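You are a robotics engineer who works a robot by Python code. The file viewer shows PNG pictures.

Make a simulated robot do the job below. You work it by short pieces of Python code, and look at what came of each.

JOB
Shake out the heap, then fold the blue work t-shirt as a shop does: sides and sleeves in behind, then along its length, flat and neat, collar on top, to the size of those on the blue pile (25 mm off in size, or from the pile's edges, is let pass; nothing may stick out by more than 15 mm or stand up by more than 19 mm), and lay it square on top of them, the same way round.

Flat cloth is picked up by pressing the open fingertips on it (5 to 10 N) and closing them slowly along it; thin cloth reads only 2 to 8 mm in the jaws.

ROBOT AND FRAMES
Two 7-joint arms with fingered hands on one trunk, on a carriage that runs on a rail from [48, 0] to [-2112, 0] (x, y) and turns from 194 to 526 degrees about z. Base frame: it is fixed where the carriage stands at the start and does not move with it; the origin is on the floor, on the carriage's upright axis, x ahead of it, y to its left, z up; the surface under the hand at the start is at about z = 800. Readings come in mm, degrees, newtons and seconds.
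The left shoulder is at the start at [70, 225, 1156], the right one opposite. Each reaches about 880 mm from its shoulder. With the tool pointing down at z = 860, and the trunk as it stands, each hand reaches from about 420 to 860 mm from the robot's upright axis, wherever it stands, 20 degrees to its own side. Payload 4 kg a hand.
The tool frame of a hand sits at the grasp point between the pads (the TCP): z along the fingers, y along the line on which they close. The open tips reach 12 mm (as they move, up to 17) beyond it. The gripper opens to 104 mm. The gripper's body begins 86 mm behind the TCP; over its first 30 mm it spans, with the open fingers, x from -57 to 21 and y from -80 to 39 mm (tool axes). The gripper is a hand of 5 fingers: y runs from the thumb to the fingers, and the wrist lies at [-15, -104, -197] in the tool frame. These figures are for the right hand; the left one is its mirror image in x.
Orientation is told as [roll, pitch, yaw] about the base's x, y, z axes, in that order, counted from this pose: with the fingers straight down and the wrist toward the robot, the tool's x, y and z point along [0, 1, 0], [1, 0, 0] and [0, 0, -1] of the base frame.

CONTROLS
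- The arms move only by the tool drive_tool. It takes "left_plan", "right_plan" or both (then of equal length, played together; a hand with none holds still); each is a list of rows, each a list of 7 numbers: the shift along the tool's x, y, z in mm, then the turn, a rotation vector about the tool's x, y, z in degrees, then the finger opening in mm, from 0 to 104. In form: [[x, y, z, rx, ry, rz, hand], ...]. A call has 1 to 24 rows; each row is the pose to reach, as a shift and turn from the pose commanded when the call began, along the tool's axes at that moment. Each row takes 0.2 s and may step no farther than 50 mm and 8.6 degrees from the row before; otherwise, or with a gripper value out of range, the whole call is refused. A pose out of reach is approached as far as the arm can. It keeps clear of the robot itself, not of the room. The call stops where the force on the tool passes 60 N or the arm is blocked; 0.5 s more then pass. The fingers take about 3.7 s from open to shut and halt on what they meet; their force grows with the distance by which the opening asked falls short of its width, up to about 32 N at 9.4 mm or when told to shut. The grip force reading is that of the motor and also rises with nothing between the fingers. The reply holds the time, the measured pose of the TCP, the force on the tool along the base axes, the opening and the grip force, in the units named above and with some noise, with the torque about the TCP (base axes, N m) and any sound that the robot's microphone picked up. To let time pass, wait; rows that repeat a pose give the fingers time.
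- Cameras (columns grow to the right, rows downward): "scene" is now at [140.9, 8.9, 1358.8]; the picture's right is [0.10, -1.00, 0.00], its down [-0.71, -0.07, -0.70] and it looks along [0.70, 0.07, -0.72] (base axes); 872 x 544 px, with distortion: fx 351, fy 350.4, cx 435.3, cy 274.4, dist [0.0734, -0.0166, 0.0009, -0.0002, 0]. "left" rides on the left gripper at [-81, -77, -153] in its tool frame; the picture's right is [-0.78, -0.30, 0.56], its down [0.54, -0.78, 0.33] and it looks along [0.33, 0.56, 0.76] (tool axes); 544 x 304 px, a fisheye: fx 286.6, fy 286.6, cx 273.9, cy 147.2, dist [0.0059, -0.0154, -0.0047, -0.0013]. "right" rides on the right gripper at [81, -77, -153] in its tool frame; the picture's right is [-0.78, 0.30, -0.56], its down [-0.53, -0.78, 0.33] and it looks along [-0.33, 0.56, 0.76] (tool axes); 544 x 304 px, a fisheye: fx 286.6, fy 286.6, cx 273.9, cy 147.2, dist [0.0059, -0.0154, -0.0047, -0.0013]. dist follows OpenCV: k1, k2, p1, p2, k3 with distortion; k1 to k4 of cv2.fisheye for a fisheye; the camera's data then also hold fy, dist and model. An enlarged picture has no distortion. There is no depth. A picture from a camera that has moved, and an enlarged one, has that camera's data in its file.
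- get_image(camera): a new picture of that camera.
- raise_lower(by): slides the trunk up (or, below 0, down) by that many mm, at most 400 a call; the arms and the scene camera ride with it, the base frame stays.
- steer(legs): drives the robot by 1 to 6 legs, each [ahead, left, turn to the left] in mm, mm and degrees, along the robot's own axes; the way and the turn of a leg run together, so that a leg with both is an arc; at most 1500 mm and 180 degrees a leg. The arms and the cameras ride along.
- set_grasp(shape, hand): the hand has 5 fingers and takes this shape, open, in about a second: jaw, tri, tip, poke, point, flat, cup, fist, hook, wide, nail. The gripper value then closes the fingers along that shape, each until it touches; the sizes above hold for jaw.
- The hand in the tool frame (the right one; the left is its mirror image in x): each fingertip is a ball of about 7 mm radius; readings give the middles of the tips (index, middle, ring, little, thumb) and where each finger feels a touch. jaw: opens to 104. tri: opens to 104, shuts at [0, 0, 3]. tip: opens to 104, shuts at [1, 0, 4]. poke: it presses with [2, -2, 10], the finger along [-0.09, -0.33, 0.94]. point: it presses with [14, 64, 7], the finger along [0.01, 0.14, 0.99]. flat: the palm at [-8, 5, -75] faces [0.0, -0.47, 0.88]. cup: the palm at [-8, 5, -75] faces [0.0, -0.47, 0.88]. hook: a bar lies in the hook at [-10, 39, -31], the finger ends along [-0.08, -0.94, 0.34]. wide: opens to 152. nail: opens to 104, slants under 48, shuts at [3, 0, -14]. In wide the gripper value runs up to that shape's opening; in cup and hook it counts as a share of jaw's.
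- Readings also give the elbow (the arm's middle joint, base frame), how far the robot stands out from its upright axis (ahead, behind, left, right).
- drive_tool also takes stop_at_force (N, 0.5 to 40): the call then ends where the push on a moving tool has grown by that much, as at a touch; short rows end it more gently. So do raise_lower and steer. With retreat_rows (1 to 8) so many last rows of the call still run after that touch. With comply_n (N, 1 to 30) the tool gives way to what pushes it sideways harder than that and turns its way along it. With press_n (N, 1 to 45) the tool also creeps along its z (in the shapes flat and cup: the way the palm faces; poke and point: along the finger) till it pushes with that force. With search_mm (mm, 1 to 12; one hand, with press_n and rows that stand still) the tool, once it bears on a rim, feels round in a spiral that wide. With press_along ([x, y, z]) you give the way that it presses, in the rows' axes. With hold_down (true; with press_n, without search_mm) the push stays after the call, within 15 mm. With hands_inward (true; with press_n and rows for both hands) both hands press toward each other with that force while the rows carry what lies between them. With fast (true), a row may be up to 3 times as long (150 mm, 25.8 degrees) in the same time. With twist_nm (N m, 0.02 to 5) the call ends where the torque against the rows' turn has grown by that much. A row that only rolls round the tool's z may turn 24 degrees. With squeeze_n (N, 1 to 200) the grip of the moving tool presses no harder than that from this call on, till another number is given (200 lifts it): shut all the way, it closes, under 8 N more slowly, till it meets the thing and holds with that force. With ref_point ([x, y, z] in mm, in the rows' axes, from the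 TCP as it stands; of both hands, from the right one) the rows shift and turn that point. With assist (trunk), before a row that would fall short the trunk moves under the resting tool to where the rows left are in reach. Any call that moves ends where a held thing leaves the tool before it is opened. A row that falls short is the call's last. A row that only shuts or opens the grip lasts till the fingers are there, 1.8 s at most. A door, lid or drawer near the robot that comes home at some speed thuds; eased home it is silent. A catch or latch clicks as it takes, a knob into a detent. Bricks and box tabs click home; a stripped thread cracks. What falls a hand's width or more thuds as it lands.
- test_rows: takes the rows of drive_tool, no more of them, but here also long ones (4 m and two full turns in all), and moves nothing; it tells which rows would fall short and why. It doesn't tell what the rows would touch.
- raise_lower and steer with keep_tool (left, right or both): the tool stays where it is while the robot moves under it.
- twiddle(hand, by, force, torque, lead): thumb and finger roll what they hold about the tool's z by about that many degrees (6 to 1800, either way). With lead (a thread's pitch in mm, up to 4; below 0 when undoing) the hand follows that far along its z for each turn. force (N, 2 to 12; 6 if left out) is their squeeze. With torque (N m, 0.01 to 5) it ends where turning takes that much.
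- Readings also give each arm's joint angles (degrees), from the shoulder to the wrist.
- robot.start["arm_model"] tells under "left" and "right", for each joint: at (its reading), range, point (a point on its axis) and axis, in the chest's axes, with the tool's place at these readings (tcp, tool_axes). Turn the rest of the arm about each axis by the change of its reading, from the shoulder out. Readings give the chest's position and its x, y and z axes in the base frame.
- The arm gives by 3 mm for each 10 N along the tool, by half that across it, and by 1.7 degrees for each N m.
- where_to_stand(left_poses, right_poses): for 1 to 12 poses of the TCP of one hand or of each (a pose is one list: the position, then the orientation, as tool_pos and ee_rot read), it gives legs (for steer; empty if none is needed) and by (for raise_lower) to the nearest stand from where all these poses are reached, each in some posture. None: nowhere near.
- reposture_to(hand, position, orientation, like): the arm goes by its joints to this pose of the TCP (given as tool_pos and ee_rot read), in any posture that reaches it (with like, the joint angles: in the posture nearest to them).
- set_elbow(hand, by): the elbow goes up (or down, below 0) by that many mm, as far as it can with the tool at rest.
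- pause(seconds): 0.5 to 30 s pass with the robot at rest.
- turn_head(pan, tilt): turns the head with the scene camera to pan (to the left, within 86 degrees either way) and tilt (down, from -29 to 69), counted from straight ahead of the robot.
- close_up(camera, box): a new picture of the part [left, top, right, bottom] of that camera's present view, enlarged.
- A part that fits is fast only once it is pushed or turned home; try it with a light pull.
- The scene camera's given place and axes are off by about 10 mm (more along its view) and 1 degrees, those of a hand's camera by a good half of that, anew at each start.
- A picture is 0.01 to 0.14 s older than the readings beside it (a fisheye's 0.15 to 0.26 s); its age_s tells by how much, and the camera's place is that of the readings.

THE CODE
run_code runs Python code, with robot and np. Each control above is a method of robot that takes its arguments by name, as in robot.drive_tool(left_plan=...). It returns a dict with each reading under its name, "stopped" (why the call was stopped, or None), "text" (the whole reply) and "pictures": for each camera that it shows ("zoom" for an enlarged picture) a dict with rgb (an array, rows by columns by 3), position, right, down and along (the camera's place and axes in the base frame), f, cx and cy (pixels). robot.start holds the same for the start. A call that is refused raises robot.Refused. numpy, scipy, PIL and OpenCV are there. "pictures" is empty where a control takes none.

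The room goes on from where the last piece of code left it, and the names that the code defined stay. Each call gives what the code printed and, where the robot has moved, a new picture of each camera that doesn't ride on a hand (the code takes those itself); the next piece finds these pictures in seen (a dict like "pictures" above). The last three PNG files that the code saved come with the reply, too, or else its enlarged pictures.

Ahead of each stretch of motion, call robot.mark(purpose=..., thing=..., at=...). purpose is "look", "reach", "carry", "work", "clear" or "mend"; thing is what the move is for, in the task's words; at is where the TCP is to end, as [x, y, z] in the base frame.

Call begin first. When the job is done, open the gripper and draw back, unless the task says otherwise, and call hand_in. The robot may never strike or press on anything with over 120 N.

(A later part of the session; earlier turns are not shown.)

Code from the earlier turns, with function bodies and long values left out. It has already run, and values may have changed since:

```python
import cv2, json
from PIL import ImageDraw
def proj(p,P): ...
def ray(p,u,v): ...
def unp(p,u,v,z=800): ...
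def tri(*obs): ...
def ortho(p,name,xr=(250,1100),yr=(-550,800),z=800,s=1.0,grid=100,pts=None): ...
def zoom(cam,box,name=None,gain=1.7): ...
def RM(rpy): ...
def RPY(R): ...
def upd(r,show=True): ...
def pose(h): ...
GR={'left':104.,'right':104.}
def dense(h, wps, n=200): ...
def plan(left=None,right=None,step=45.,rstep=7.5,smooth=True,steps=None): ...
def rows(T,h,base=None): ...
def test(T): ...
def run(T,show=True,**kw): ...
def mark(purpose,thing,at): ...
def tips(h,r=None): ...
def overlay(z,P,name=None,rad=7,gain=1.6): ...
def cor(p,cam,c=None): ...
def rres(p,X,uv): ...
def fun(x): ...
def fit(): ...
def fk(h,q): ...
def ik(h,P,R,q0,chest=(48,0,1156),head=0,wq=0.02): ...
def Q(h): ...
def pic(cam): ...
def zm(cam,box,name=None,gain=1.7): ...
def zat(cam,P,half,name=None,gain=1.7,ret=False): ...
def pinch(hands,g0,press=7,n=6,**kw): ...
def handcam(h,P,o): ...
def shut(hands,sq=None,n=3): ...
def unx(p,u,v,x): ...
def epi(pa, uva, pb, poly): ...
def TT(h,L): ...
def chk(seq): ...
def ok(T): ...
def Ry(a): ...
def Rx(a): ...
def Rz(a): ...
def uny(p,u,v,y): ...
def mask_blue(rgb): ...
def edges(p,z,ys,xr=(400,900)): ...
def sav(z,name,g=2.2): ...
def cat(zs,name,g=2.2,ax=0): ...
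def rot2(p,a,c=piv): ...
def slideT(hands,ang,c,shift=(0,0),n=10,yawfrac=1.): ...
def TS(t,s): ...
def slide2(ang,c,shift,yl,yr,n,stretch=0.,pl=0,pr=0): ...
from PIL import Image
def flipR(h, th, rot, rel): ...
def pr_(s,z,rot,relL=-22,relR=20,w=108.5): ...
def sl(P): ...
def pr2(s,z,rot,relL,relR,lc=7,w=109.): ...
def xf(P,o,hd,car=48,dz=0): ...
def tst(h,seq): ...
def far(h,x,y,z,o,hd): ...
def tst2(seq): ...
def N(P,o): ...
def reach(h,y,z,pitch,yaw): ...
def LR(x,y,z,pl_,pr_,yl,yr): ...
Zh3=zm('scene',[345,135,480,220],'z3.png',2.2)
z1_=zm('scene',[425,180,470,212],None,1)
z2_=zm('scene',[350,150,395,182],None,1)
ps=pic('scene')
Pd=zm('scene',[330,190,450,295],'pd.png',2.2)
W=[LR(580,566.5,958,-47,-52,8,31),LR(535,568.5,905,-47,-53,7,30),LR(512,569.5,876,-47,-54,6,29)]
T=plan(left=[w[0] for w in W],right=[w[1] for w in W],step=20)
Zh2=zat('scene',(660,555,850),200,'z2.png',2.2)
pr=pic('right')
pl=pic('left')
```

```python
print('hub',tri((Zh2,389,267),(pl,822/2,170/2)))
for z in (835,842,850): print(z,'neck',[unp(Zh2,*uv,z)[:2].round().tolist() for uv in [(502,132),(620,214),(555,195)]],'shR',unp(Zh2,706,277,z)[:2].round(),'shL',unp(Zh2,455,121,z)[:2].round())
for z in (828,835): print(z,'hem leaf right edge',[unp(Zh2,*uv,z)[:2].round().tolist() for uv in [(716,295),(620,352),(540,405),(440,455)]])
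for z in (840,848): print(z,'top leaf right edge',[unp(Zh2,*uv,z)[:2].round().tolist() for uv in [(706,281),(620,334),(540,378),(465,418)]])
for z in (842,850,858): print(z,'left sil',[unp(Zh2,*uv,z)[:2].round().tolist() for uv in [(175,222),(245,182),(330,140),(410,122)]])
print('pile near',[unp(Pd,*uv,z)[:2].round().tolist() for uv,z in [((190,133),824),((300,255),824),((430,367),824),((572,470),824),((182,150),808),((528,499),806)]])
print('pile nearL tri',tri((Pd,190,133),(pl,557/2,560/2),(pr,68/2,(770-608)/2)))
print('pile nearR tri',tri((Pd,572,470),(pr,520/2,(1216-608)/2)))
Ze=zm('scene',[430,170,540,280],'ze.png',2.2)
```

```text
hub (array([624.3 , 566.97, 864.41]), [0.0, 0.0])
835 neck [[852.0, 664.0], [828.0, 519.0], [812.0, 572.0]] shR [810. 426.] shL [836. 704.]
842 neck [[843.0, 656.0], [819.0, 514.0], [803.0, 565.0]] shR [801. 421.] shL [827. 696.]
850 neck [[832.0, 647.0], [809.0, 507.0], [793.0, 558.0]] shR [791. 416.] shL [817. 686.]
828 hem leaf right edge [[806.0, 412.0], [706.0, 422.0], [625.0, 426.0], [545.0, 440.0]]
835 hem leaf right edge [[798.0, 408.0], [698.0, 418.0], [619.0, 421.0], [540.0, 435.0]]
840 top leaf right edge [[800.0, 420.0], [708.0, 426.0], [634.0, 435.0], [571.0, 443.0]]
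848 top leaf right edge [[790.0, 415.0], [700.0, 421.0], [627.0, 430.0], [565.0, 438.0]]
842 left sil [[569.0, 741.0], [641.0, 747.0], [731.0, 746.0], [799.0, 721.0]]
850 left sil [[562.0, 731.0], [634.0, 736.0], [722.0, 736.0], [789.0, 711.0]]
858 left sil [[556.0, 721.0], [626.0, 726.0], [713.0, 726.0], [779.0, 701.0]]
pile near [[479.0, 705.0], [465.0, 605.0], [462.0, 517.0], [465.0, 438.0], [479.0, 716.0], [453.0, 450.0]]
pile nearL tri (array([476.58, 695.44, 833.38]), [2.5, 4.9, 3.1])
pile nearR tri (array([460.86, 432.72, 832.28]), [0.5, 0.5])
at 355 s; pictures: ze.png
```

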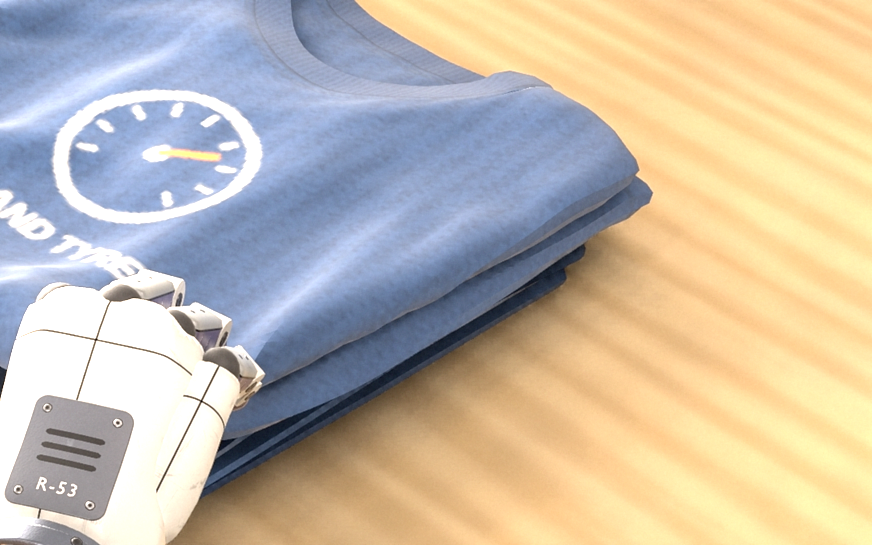

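```python
W=[LR(494,569.5,861,-48,-55,5,28)]
T=plan(left=[w[0] for w in W],right=[w[1] for w in W],step=8,smooth=False)
W2=[LR(470,569.5,862,-48,-55,5,28),LR(438,569,864,-46,-53,5,30)]
T2=plan(left=[w[0] for w in W+W2],right=[w[1] for w in W+W2],step=12,smooth=False)
if ok(T2):
    run(T)
    mark('clear','blue work t-shirt',W2[-1][1][0])
    r=robot.drive_tool(left_plan=[[0,0,0,0,0,0,26.]],right_plan=[[0,0,0,0,0,0,26.]]); GR['left']=GR['right']=26.; upd(r)
    print(tips('left')[[0,4]],tips('right')[[0,4]])
    T=plan(left=[(w[0][0],w[0][1],26) for w in W2],right=[(w[1][0],w[1][1],26) for w in W2],step=11,smooth=False)
    if ok(T): run(T)
Zh2=zat('scene',(640,555,850),200,'z2.png',2.2)
pr=pic('right'); pl=pic('left')
Image.fromarray(np.clip(np.concatenate([pl['rgb'],pr['rgb']],0)*1.5,0,255).astype(np.uint8)).resize((1088,1216)).save('lr.png')
```

```text
t 355.9 stopped: None
  left [499.1, 679.8, 862.8] [0.1, -48.0, 4.8] F [0.9, 0.0, 2.7] w 0.0 g 15.1 q [30.6, 37.8, -14.8, 64.9, 116.7, -30.5, -77.7] el [26.0, 484.0, 921.0]
  right [489.9, 458.5, 862.1] [-0.1, -55.1, 28.4] F [1.0, 0.5, 1.0] w 0.0 g 10.3 q [53.8, -10.5, -93.2, 68.6, -37.5, -85.3, 98.9] el [411.0, 45.0, 950.0]
t 358.1 stopped: None
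  left [499.9, 680.2, 861.8] [0.1, -47.9, 4.8] F [0.2, -0.3, 0.0] w 17.9 g 2.0 q [30.8, 37.6, -14.9, 64.4, 116.6, -30.7, -77.8] el [28.0, 484.0, 921.0]
  right [487.6, 458.3, 863.5] [0.0, -54.9, 28.3] F [-0.5, -0.8, 5.1] w 25.8 g 0.1 q [53.8, -10.5, -93.1, 69.1, -37.4, -85.5, 98.7] el [411.0, 45.0, 950.0]
[[513.62 675.54 870.82]
 [493.89 679.3  851.51]] [[497.94 470.23 876.84]
 [479.89 455.4  846.14]]
t 360.1 stopped: None
  left [442.7, 679.5, 863.4] [-0.3, -45.8, 5.2] F [0.3, -0.3, -0.1] w 25.5 g 0.2 q [21.7, 46.0, -13.2, 74.6, 119.0, -28.8, -72.9] el [-34.0, 492.0, 930.0]
  right [435.1, 458.4, 861.0] [-0.8, -53.1, 30.6] F [0.1, 0.5, 0.2] w 26.9 g 0.1 q [49.0, -12.8, -91.4, 72.8, -40.7, -87.9, 93.4] el [387.0, 47.0, 931.0]
at 360 s; pictures: scene, z2.png, lr.png
```

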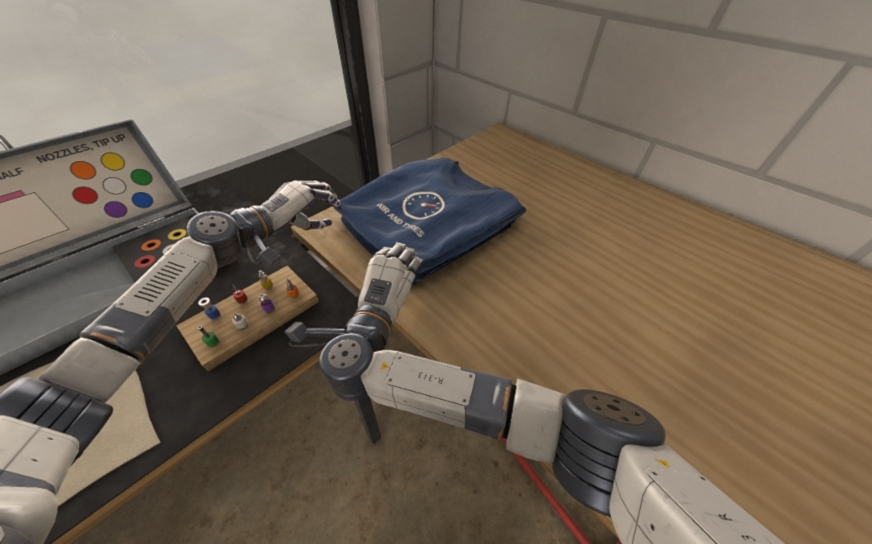

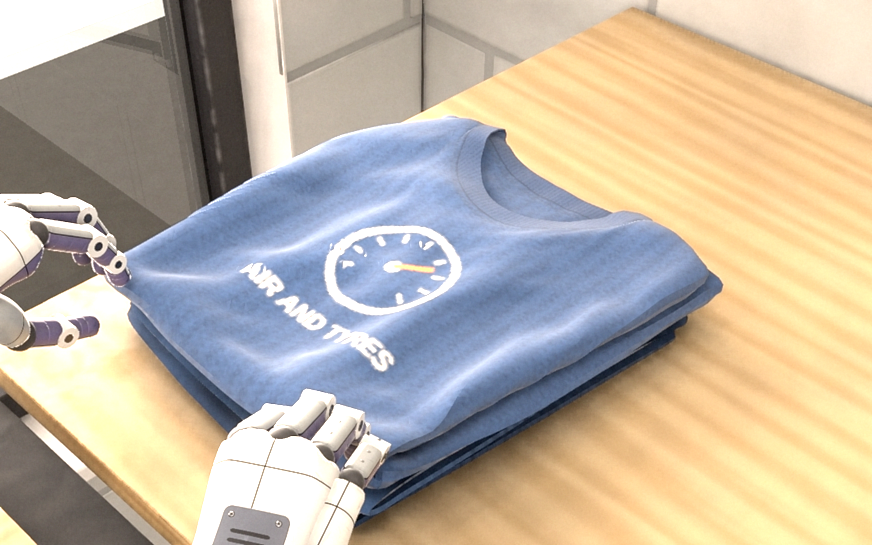

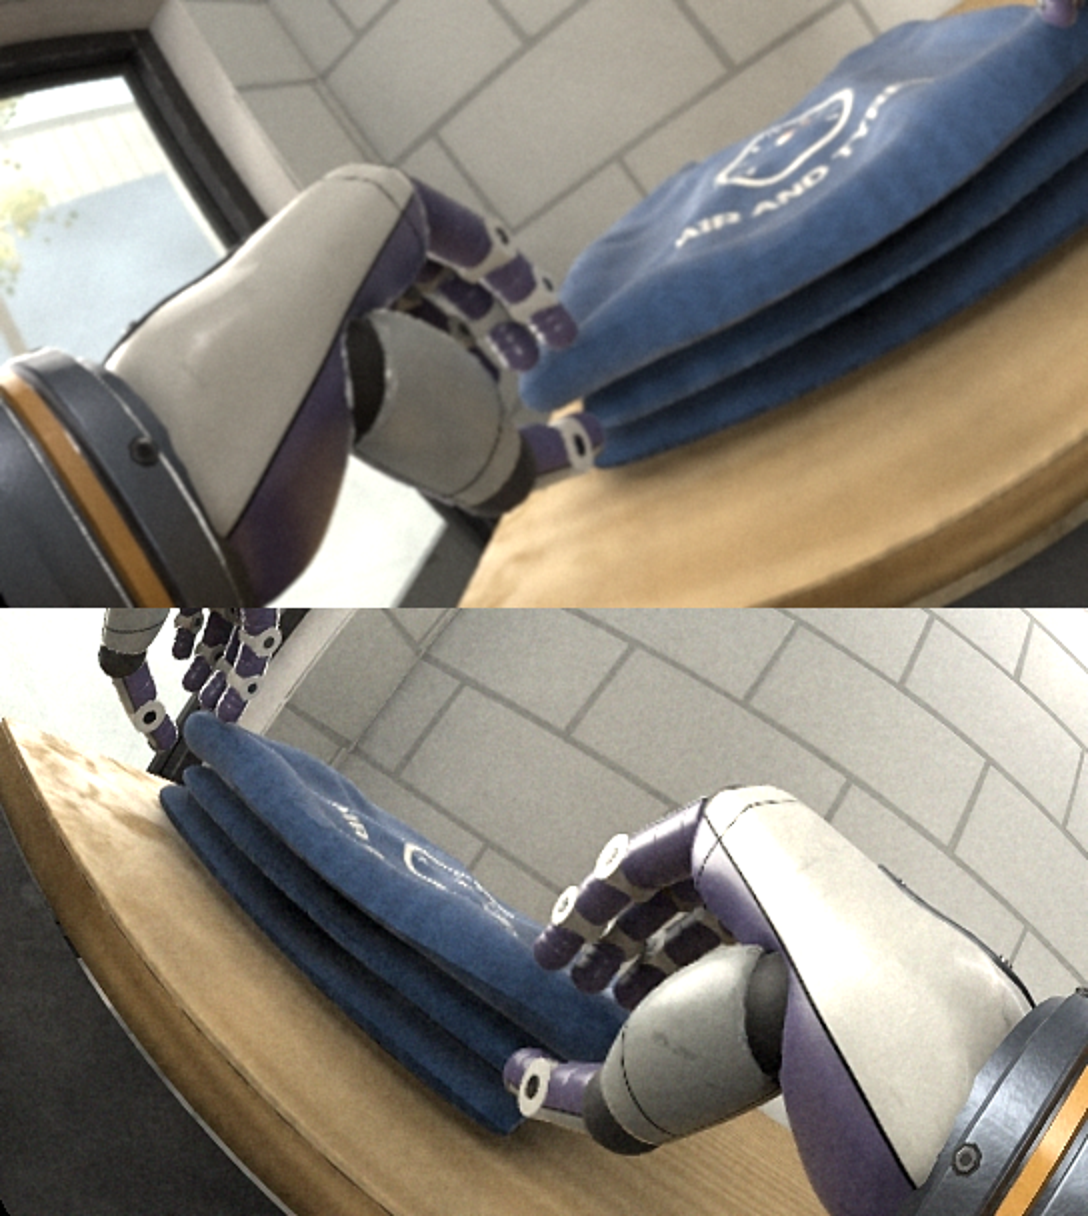

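```python
S1=zm('scene',[330,145,540,285],'s1.png',2.0)
L1=zm('left',[250,0,544,240],'l1.png',1.6)
R1=zm('right',[70,30,330,280],'r1.png',1.6)
print(S1['position'],L1['position'],R1['position'],L1['rgb'].shape,R1['rgb'].shape)
```

```text
[ 167.41   96.14 1346.65] [285.06 588.27 913.1 ] [251.51 446.76 890.12] (544, 544, 3) (544, 544, 3)
at 360 s; pictures: s1.png, l1.png, r1.png
```

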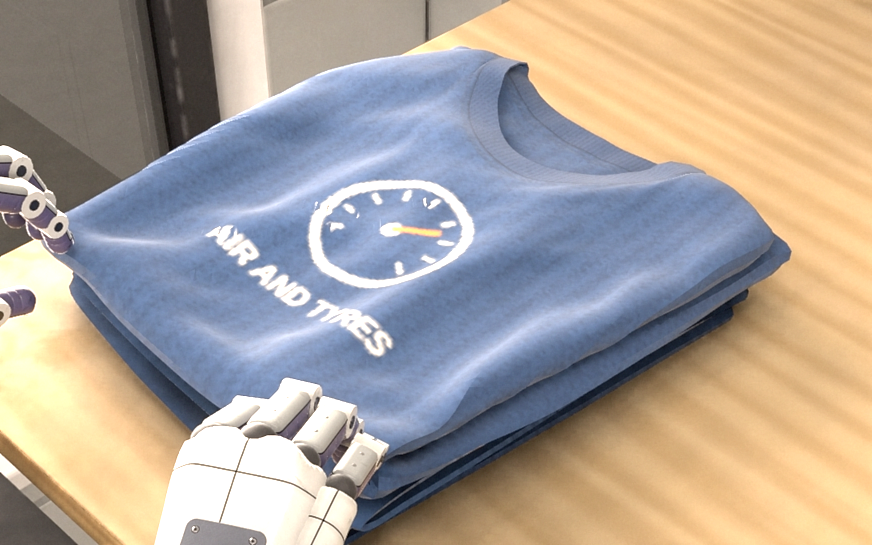

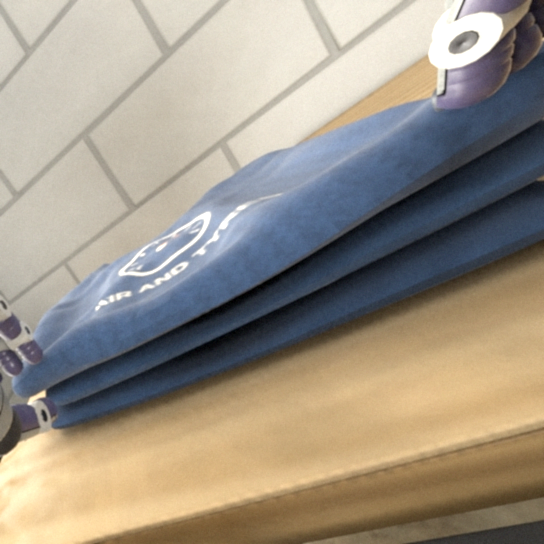

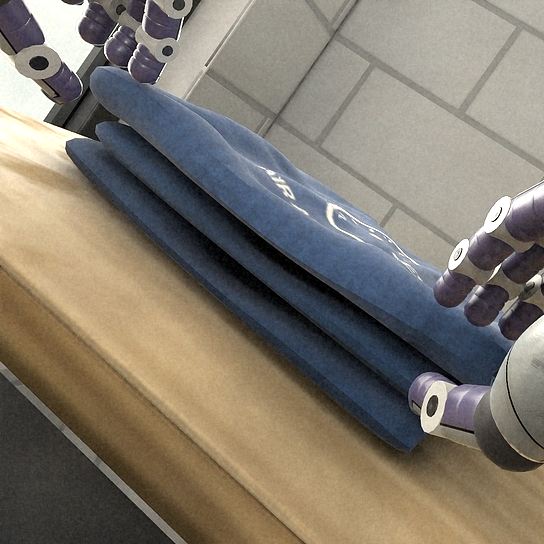

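```python
def level(p,name,xp=600,yr=(380,780),zr=(790,910),s=2.6,gain=1.6):
    ys=np.arange(yr[1],yr[0],-1/s); zs=np.arange(zr[1],zr[0],-1/s)
    Zg,Y=np.meshgrid(zs,ys,indexing='ij'); uv=proj(p,np.stack([np.full_like(Y,xp),Y,Zg],-1)).astype(np.float32)
    im=np.clip(cv2.remap(p['rgb'],uv[...,0],uv[...,1],cv2.INTER_CUBIC).astype(float)*gain,0,255).astype(np.uint8)
    I=Image.fromarray(im); D=ImageDraw.Draw(I,'RGBA')
    for z in range(zr[0]+10,zr[1],20): r=(zr[1]-z)*s; D.line([(0,r),(I.width,r)],fill=(255,255,0,70)); D.text((2,r),str(z),fill=(255,0,0,255))
    for y in range(400,yr[1],50): c=(yr[1]-y)*s; D.line([(c,0),(c,I.height)],fill=(255,255,0,70)); D.text((c+2,2),str(y),fill=(255,0,0,255))
    if name: I.save(name)
    return I
A_=[level(L1,None,465),level(R1,None,465),level(L1,None,650)]
Image.fromarray(np.concatenate([np.array(i) for i in A_],0)).save('lv.png')
print('hub',tri((S1,389,230),(L1,160,246),(R1,357,221)))
print('A',tri((S1,209,237),(L1,97,307)))
print('S',tri((S1,383,352),(L1,243,208)))
print('neckL',tri((S1,527,64),(L1,107,265)))
print('foldL',tri((L1,14,385),(R1,91,80)))
print('pileL',tri((L1,48,397),(R1,96,128),(S1,72,278)))
```

```text
hub (array([603.04, 572.39, 864.6 ]), [7.2, 5.0, 11.4])
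A (array([530.05, 634.94, 862.7 ]), [0.6, 0.6])
S (array([545.68, 509.33, 855.63]), [8.0, 8.0])
neckL (array([800.57, 634.95, 859.2 ]), [1.8, 1.8])
foldL (array([471.2 , 710.27, 855.46]), [4.5, 4.5])
pileL (array([470.59, 691.47, 834.47]), [4.2, 3.2, 1.3])
at 360 s; pictures: lv.png
```

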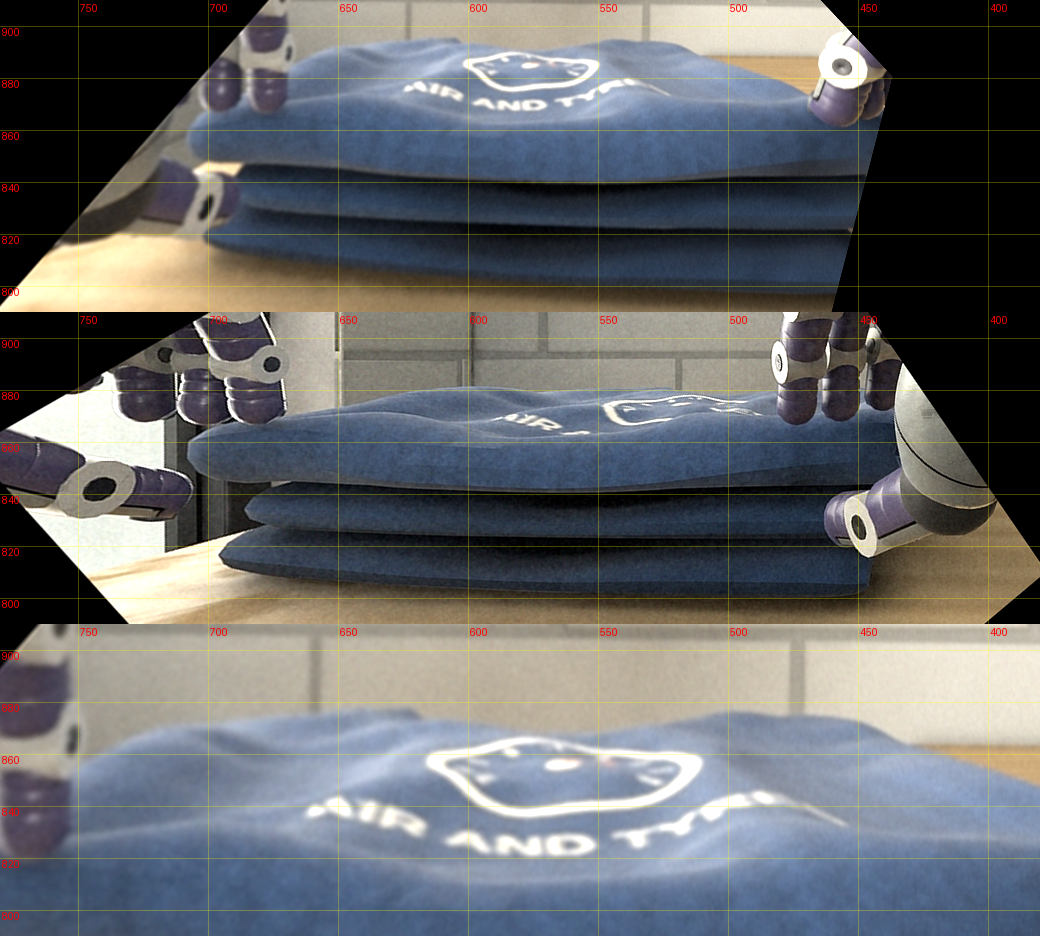

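```python
mark('reach','blue work t-shirt (pat it flat)',(600,690,900))
T=plan(left=[((440,690,905),(0,-40,5),26),((560,745,975),(0,-22,8),26)],right=[((440,450,905),(0,-45,32),26),((570,400,975),(0,-22,35),26)],step=36)
if ok(T): run(T)
pr=pic('right'); pl=pic('left')
Image.fromarray(np.clip(np.concatenate([pl['rgb'],pr['rgb']],0)*1.5,0,255).astype(np.uint8)).resize((1088,1216)).save('lr.png')
S2_=zm('scene',[330,145,540,295],'s2.png',2.0)
print(pl['position'],pr['position'])
```

```text
t 362.7 stopped: None
  left [559.8, 745.7, 975.0] [0.1, -22.0, 8.0] F [0.1, -0.3, 0.2] w 26.6 g 0.0 q [75.2, 34.6, -46.8, 34.2, 89.0, -48.4, -41.3] el [147.0, 528.0, 1086.0]
  right [570.4, 399.4, 973.8] [0.4, -22.0, 35.0] F [0.0, 0.4, 0.1] w 26.6 g 0.0 q [70.4, 6.6, -70.7, 89.1, 14.5, -82.7, 67.2] el [510.0, -15.0, 1038.0]
[ 440.93  650.68 1086.55] [ 421.04  393.39 1084.3 ]
at 363 s; pictures: scene, lr.png, s2.png
```

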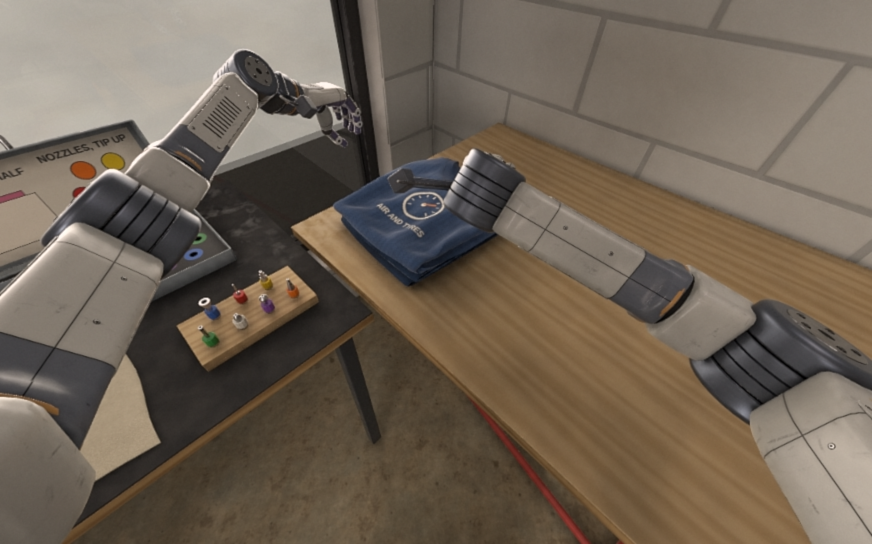

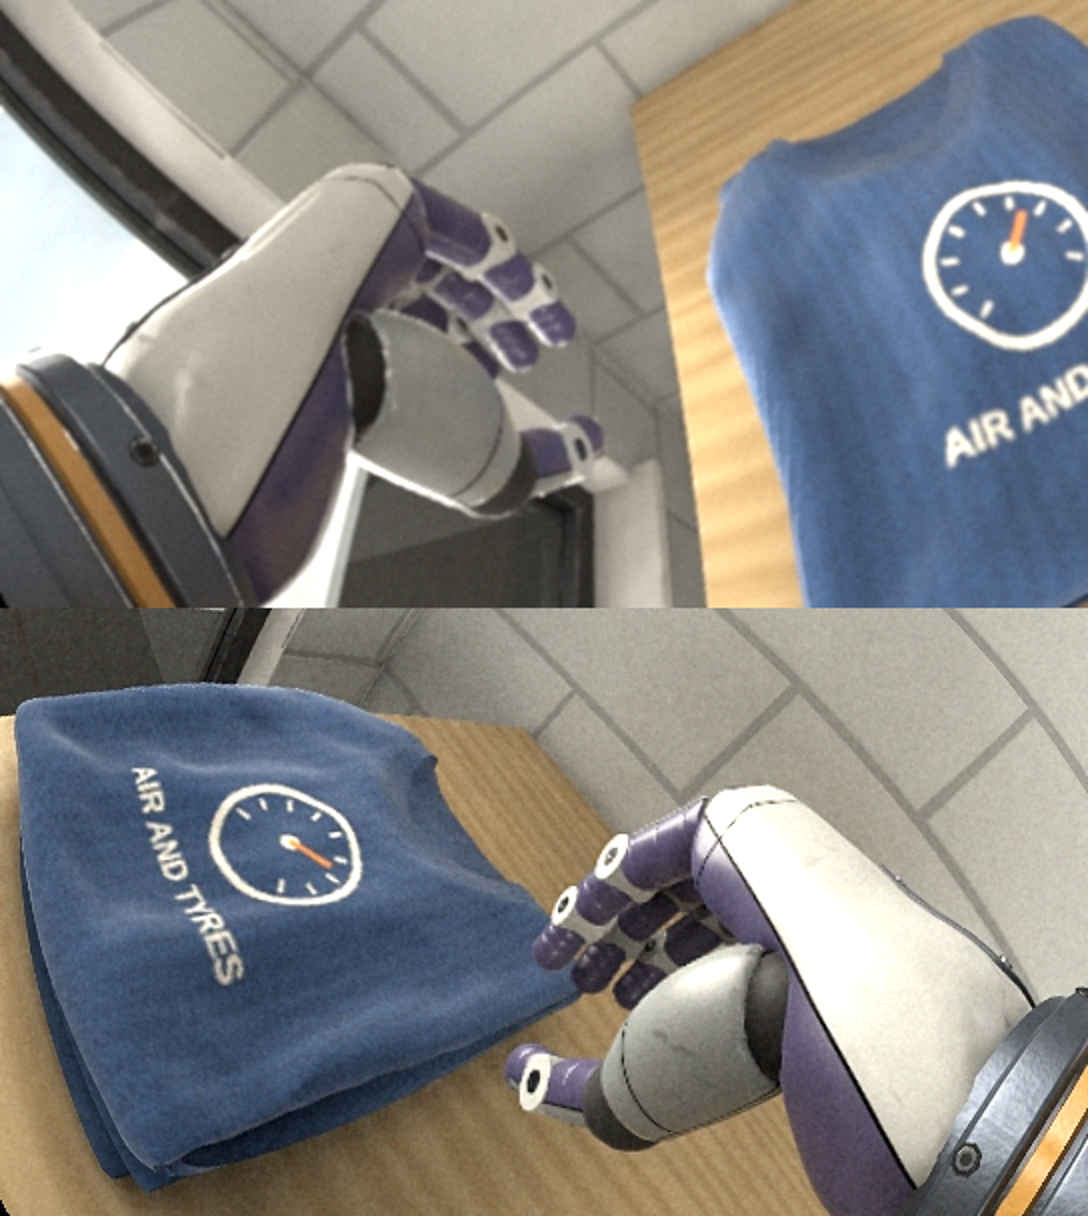

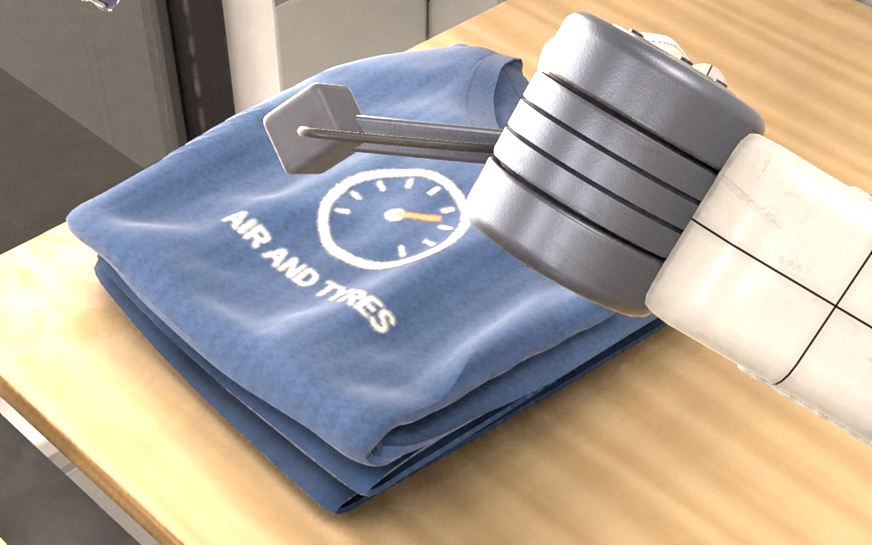

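```python
L2=zm('left',[330,0,544,304],None,1.5); R2=zm('right',[0,20,310,304],None,1.5)
ims=[np.array(ortho(p_,None,xr=(420,860),yr=(380,780),z=856,s=1.3,grid=50)) for p_ in (pl,pr)]
ims2=[np.array(ortho(p_,None,xr=(420,860),yr=(380,780),z=856,s=1.3,grid=50)) for p_ in (S1,S2_)]
Image.fromarray(np.concatenate([np.concatenate(ims,1),np.concatenate(ims2,1)],0)).save('oo.png')
print('hub',tri((S2_,393,215),(pl,1011/2,254/2),(pr,289/2,(842-608)/2)))
print('A',tri((S2_,224,222),(pl,950/2,466/2),(pr,133/2,(768-608)/2)))
print('S',tri((S2_,384,332),(pr,225/2,(985-608)/2)))
print('foldL',tri((S2_,67,217),(pr,17/2,(708-608)/2)))
print('foldR',tri((S2_,372,455),(pr,160/2,(1168-608)/2)))
print('pileR',tri((S2_,368,496),(pr,152/2,(1190-608)/2)))
print('pileRb',tri((S2_,338,513),(pr,110/2,(1176-608)/2)))
print('neckL',tri((S1,527,64),(pl,775/2,141/2),(pr,437/2,(758-608)/2)))
```

```text
hub (array([610.47, 568.43, 861.06]), [1.0, 0.5, 0.9])
A (array([534.05, 640.36, 857.6 ]), [0.8, 0.6, 0.2])
S (array([531.46, 493.61, 862.31]), [0.6, 0.6])
foldL (array([464.47, 706.44, 858.88]), [2.2, 2.2])
foldR (array([466.74, 434.49, 855.42]), [0.6, 0.6])
pileR (array([463.01, 433.29, 826.91]), [1.6, 1.6])
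pileRb (array([451.6 , 448.33, 809.24]), [0.2, 0.2])
neckL (array([809.18, 644.01, 855.02]), [1.2, 0.1, 1.3])
at 363 s; pictures: oo.png
```

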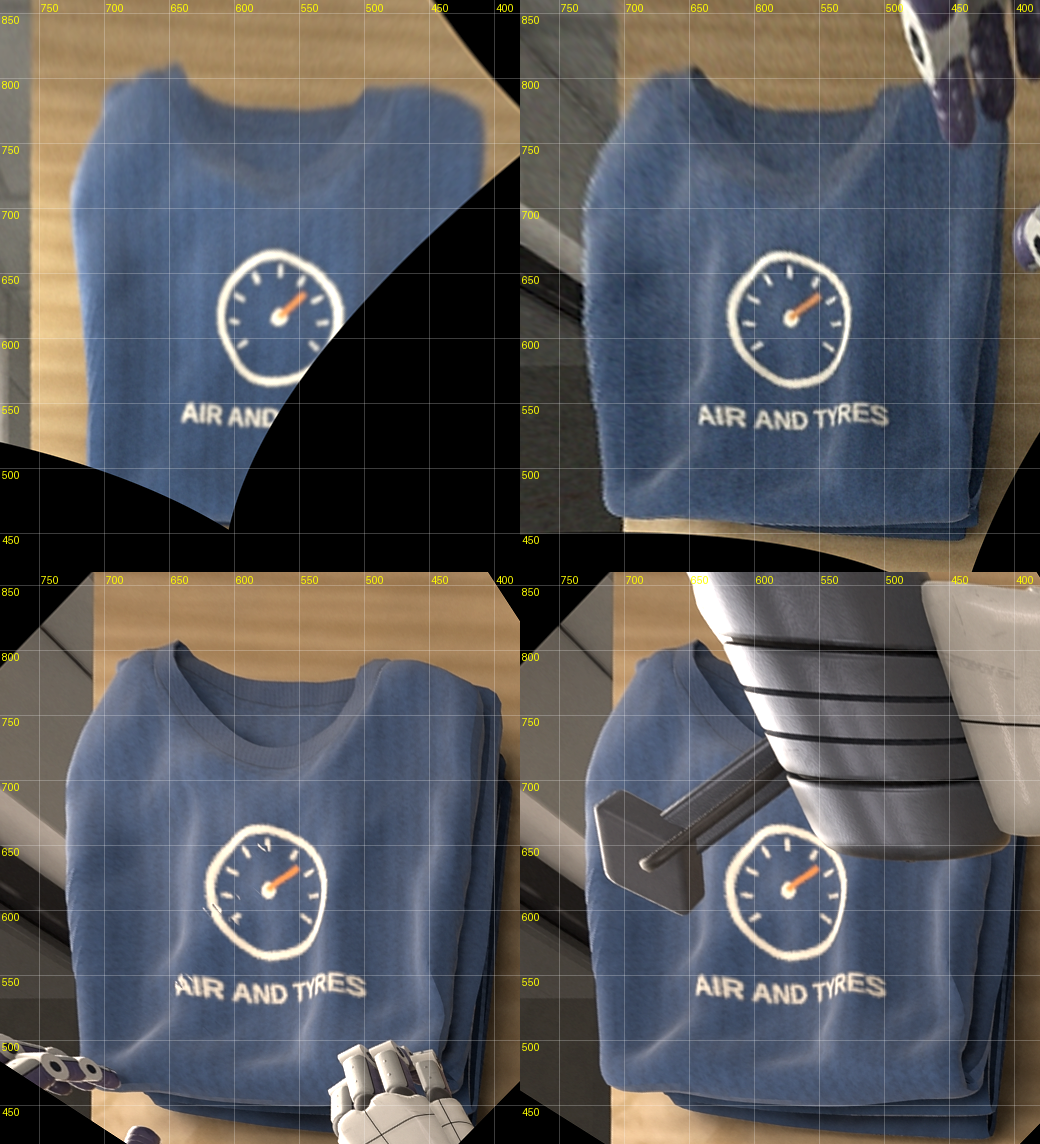

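```python
import linecache,time
print(upd.__code__.co_filename, level.__code__.co_filename)
ks=[k for k in linecache.cache if k.startswith(upd.__code__.co_filename[:4])]
print(len(ks),ks[:5],ks[-3:])
```

```text
code4 code150
154 ['code0', 'code1', 'code2', 'code3', 'code4'] ['code151', 'code152', 'code153']
at 363 s; pictures: none, as the robot has not moved
```

```python
RR=RM((0,-24,35)); thR=np.array([-1.6,-22.5,3.2])
Pp=np.array([535,478,870.])-RR@thR
mark('mend','blue work t-shirt (too wide: take it off the pile to refold)',Pp-[40,5,14])
T=plan(left=[((500,700,975),(0,-30,2),40),((440,640,960),(0,-40,0),56)],right=[(Pp+[5,-10,35],RR,26),(Pp,RR,26)],steps=[40,30])
if ok(T):
    run(T,False)
    r=robot.drive_tool(right_plan=[[0,0,0,0,0,0,26.]]*9,press_n=4.5,press_along=(RR.T@np.array([0,0,-1.])).tolist()); upd(r)
    print(tips('right')[[0,4]])
    Za_=zm('scene',[330,145,540,295],'s1.png',2.0)
    P,R=pose('right'); T=plan(right=[(P+[-42,-4,-0.6],None,26)],step=11,smooth=False)
    if r['right_wrist_force'][2]>2 and ok(T): run(T)
Zb_=zm('scene',[330,145,540,295],'s2.png',2.0)
```

```text
t 367.4 stopped: None
  left [438.0, 639.6, 960.1] [-0.4, -40.1, 0.3] F [0.3, -0.3, 0.1] w 53.8 g 0.1 q [32.8, 63.1, -29.4, 89.3, 111.3, -25.9, -44.7] el [-67.0, 539.0, 1019.0]
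  right [549.6, 490.4, 868.6] [0.1, -24.1, 34.8] F [-0.3, 0.2, 1.5] w 26.3 g 0.1 q [71.5, -8.9, -89.0, 61.6, 11.3, -67.0, 83.1] el [458.0, 62.0, 1041.0]
[[562.41 506.13 872.51]
 [534.63 480.49 857.06]]
at 367 s; pictures: scene, s1.png, s2.png
```

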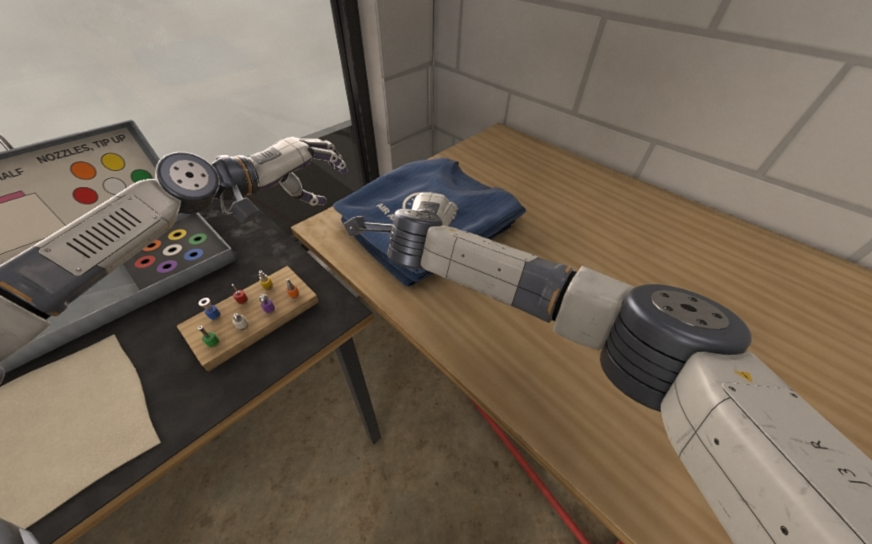

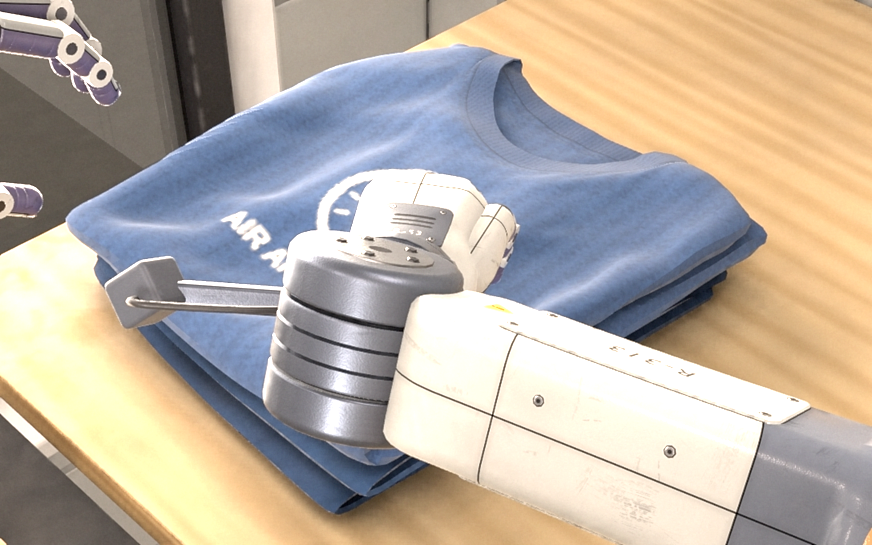

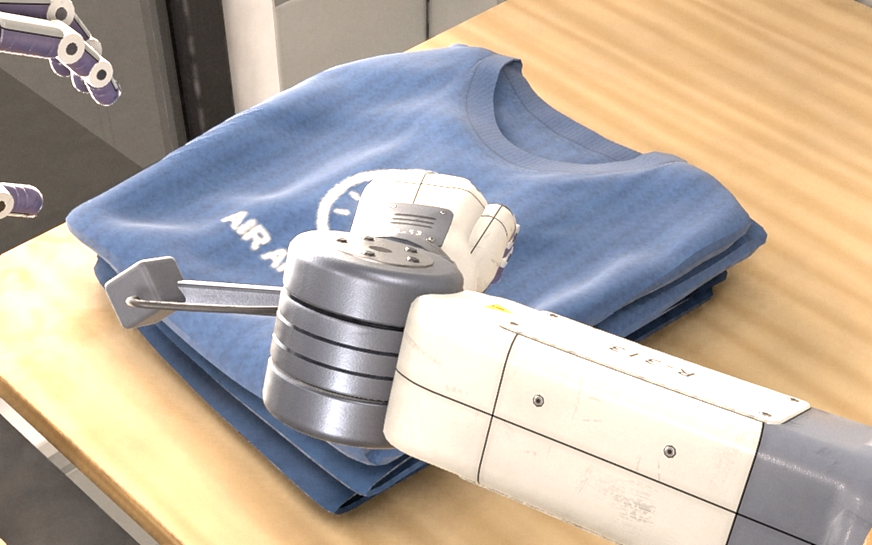

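```python
r=robot.drive_tool(right_plan=[[0,0,0,0,0,0,26.]]*4,press_n=4.5,press_along=(RR.T@np.array([0,0,-1.])).tolist()); upd(r)
print(tips('right')[[0,4]])
P,R=pose('right'); T=plan(right=[(P+[-42,-4,-0.6],None,26)],step=11,smooth=False)
if r['right_wrist_force'][2]>2 and ok(T): run(T)
Zb_=zm('scene',[330,145,540,295],'s2.png',2.0)
```

```text
t 368.4 stopped: None
  left [437.8, 639.4, 960.3] [-0.4, -40.1, 0.3] F [0.1, -0.3, 0.1] w 53.8 g 0.0 q [32.8, 63.1, -29.4, 89.3, 111.3, -25.9, -44.6] el [-67.0, 539.0, 1019.0]
  right [549.2, 490.7, 866.8] [0.1, -24.1, 34.8] F [-0.7, -0.1, 3.3] w 26.6 g 0.0 q [71.3, -9.0, -89.0, 61.3, 11.2, -66.7, 83.1] el [457.0, 62.0, 1040.0]
[[562.01 506.43 870.71]
 [534.77 480.68 855.87]]
t 369.7 stopped: None
  left [438.1, 639.5, 960.1] [-0.4, -40.1, 0.3] F [0.2, -0.2, 0.1] w 53.8 g 0.0 q [32.8, 63.1, -29.4, 89.3, 111.3, -25.9, -44.7] el [-67.0, 539.0, 1019.0]
  right [508.4, 486.5, 866.1] [0.1, -24.2, 34.8] F [2.8, 0.7, 3.2] w 26.9 g 0.0 q [69.7, -9.8, -89.3, 67.1, 8.9, -73.1, 85.2] el [452.0, 64.0, 1032.0]
at 370 s; pictures: scene, s2.png
```

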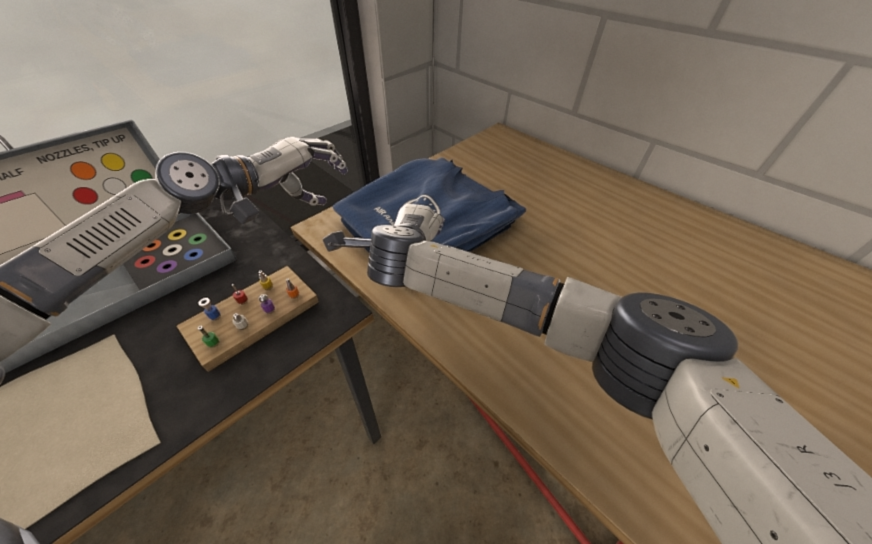

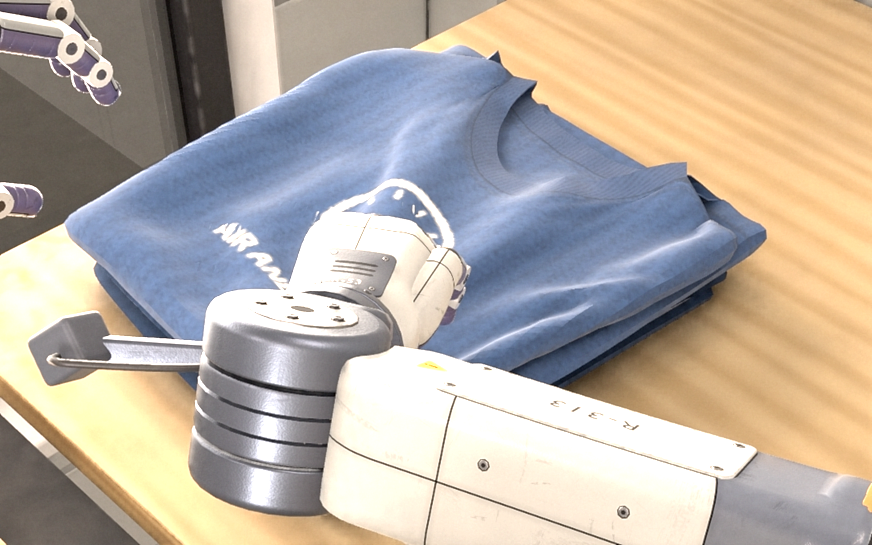

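```python
T=plan(left=[((432,635,955),(0,-42,0),56),((390,570,925),(0,-48,3),56),((365,455,872),(0,-55,5),56)],
       right=[((512,478,915),(0,-26,35),30),((560,290,985),(0,-30,35),50),((600,60,1030),(15,-35,35),66)],step=45)
mark('mend','blue work t-shirt (grip its fold corner)',(445,450,855))
if ok(T): run(T)
Zb_=zm('scene',[330,190,500,310],'s2.png',2.0)
pl=pic('left'); Image.fromarray(np.clip(pl['rgb']*1.6,0,255).astype(np.uint8)).resize((1088,608)).save('l.png')
```

```text
t 373.9 stopped: None
  left [365.9, 455.0, 871.4] [0.7, -55.2, 4.6] F [0.1, -0.3, 0.1] w 53.8 g 0.0 q [-18.5, 40.9, -3.0, 120.4, 107.3, -3.9, -70.2] el [-171.0, 389.0, 894.0]
  right [598.8, 60.9, 1030.8] [14.8, -34.9, 35.0] F [-0.2, 0.3, -0.1] w 66.1 g 0.0 q [70.4, 83.4, -74.4, 140.1, 20.2, -41.9, 84.4] el [440.0, -421.0, 1130.0]
at 374 s; pictures: scene, s2.png, l.png
```

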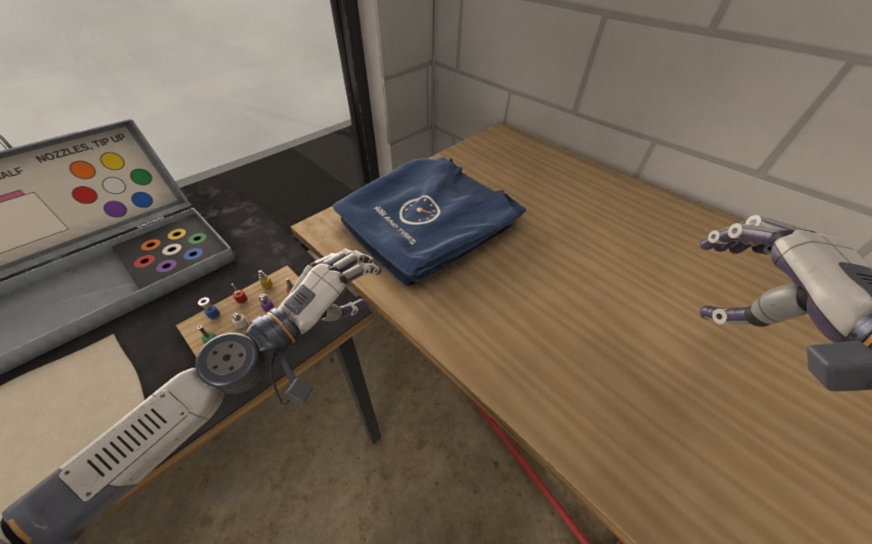

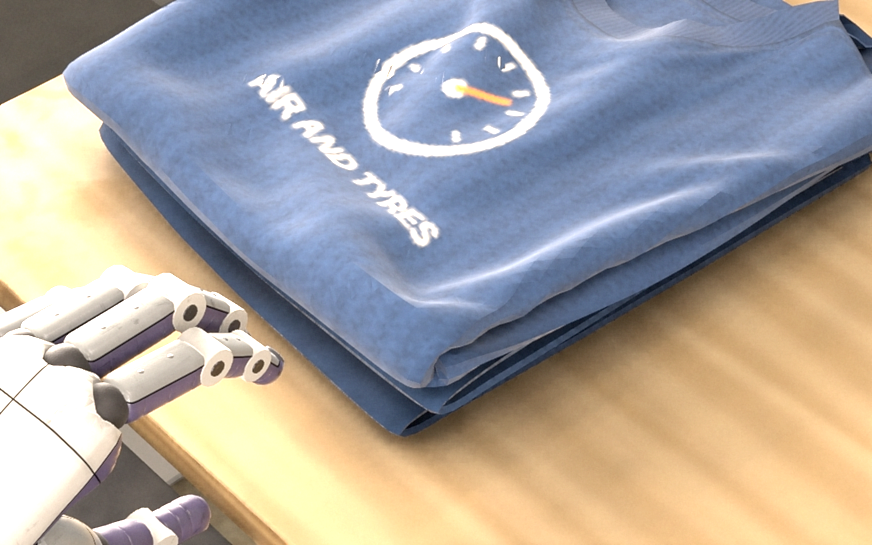

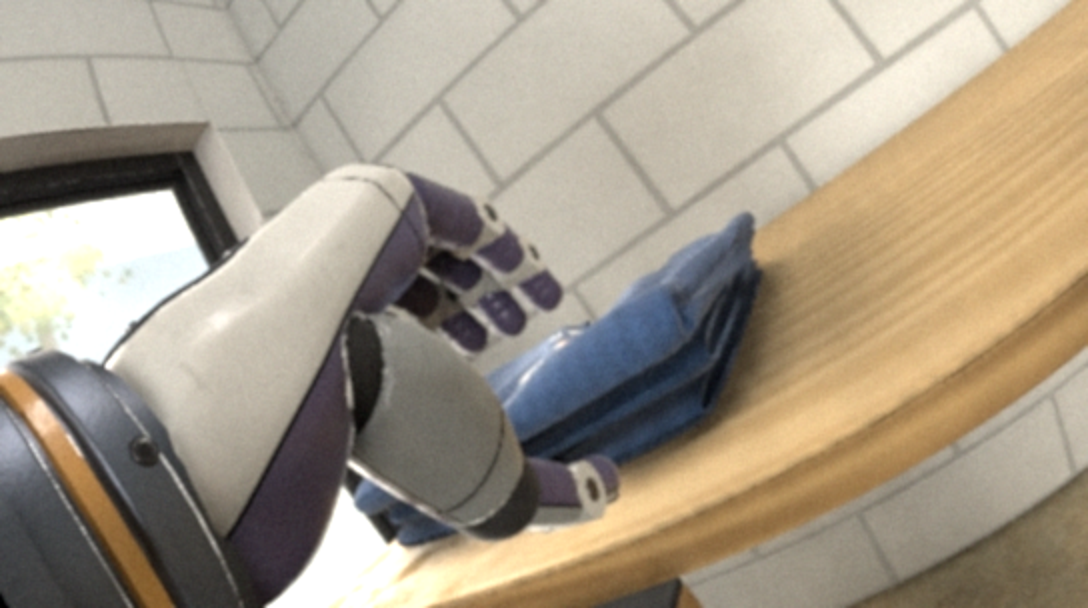

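```python
T=plan(left=[((435,460,905),(0,-26,3),56),((480,463,888),(0,-10,0),56),((481,463,859),(0,-10,0),56)],steps=[35,28,15])
if ok(T):
    run(T,False)
    r=pinch(['left'],56,press=5,n=5,squeeze_n=24)
    print(tips('left'))
pl=pic('left'); Image.fromarray(np.clip(pl['rgb']*1.6,0,255).astype(np.uint8)).resize((1088,608)).save('l.png')
pr=pic('right'); Image.fromarray(np.clip(pr['rgb']*1.6,0,255).astype(np.uint8)).resize((1088,608)).save('r.png')
```

```text
t 380.6 stopped: None
  left [484.2, 463.2, 856.4] [0.0, -10.7, -0.2] F [3.8, 0.1, 7.6] w 15.7 g 23.8 q [27.4, 22.7, -13.6, 102.3, 39.2, -75.1, -8.8] el [71.0, 421.0, 874.0]
  right [598.7, 60.5, 1030.9] [14.8, -35.0, 35.0] F [-0.3, 0.5, -0.4] w 66.1 g 0.1 q [70.3, 83.4, -74.5, 140.1, 19.9, -41.8, 84.5] el [440.0, -421.0, 1131.0]
[[502.   458.14 855.29]
 [499.81 474.25 856.39]
 [499.91 491.45 858.33]
 [495.48 504.76 870.72]
 [478.39 462.52 854.79]]
at 381 s; pictures: scene, l.png, r.png
```

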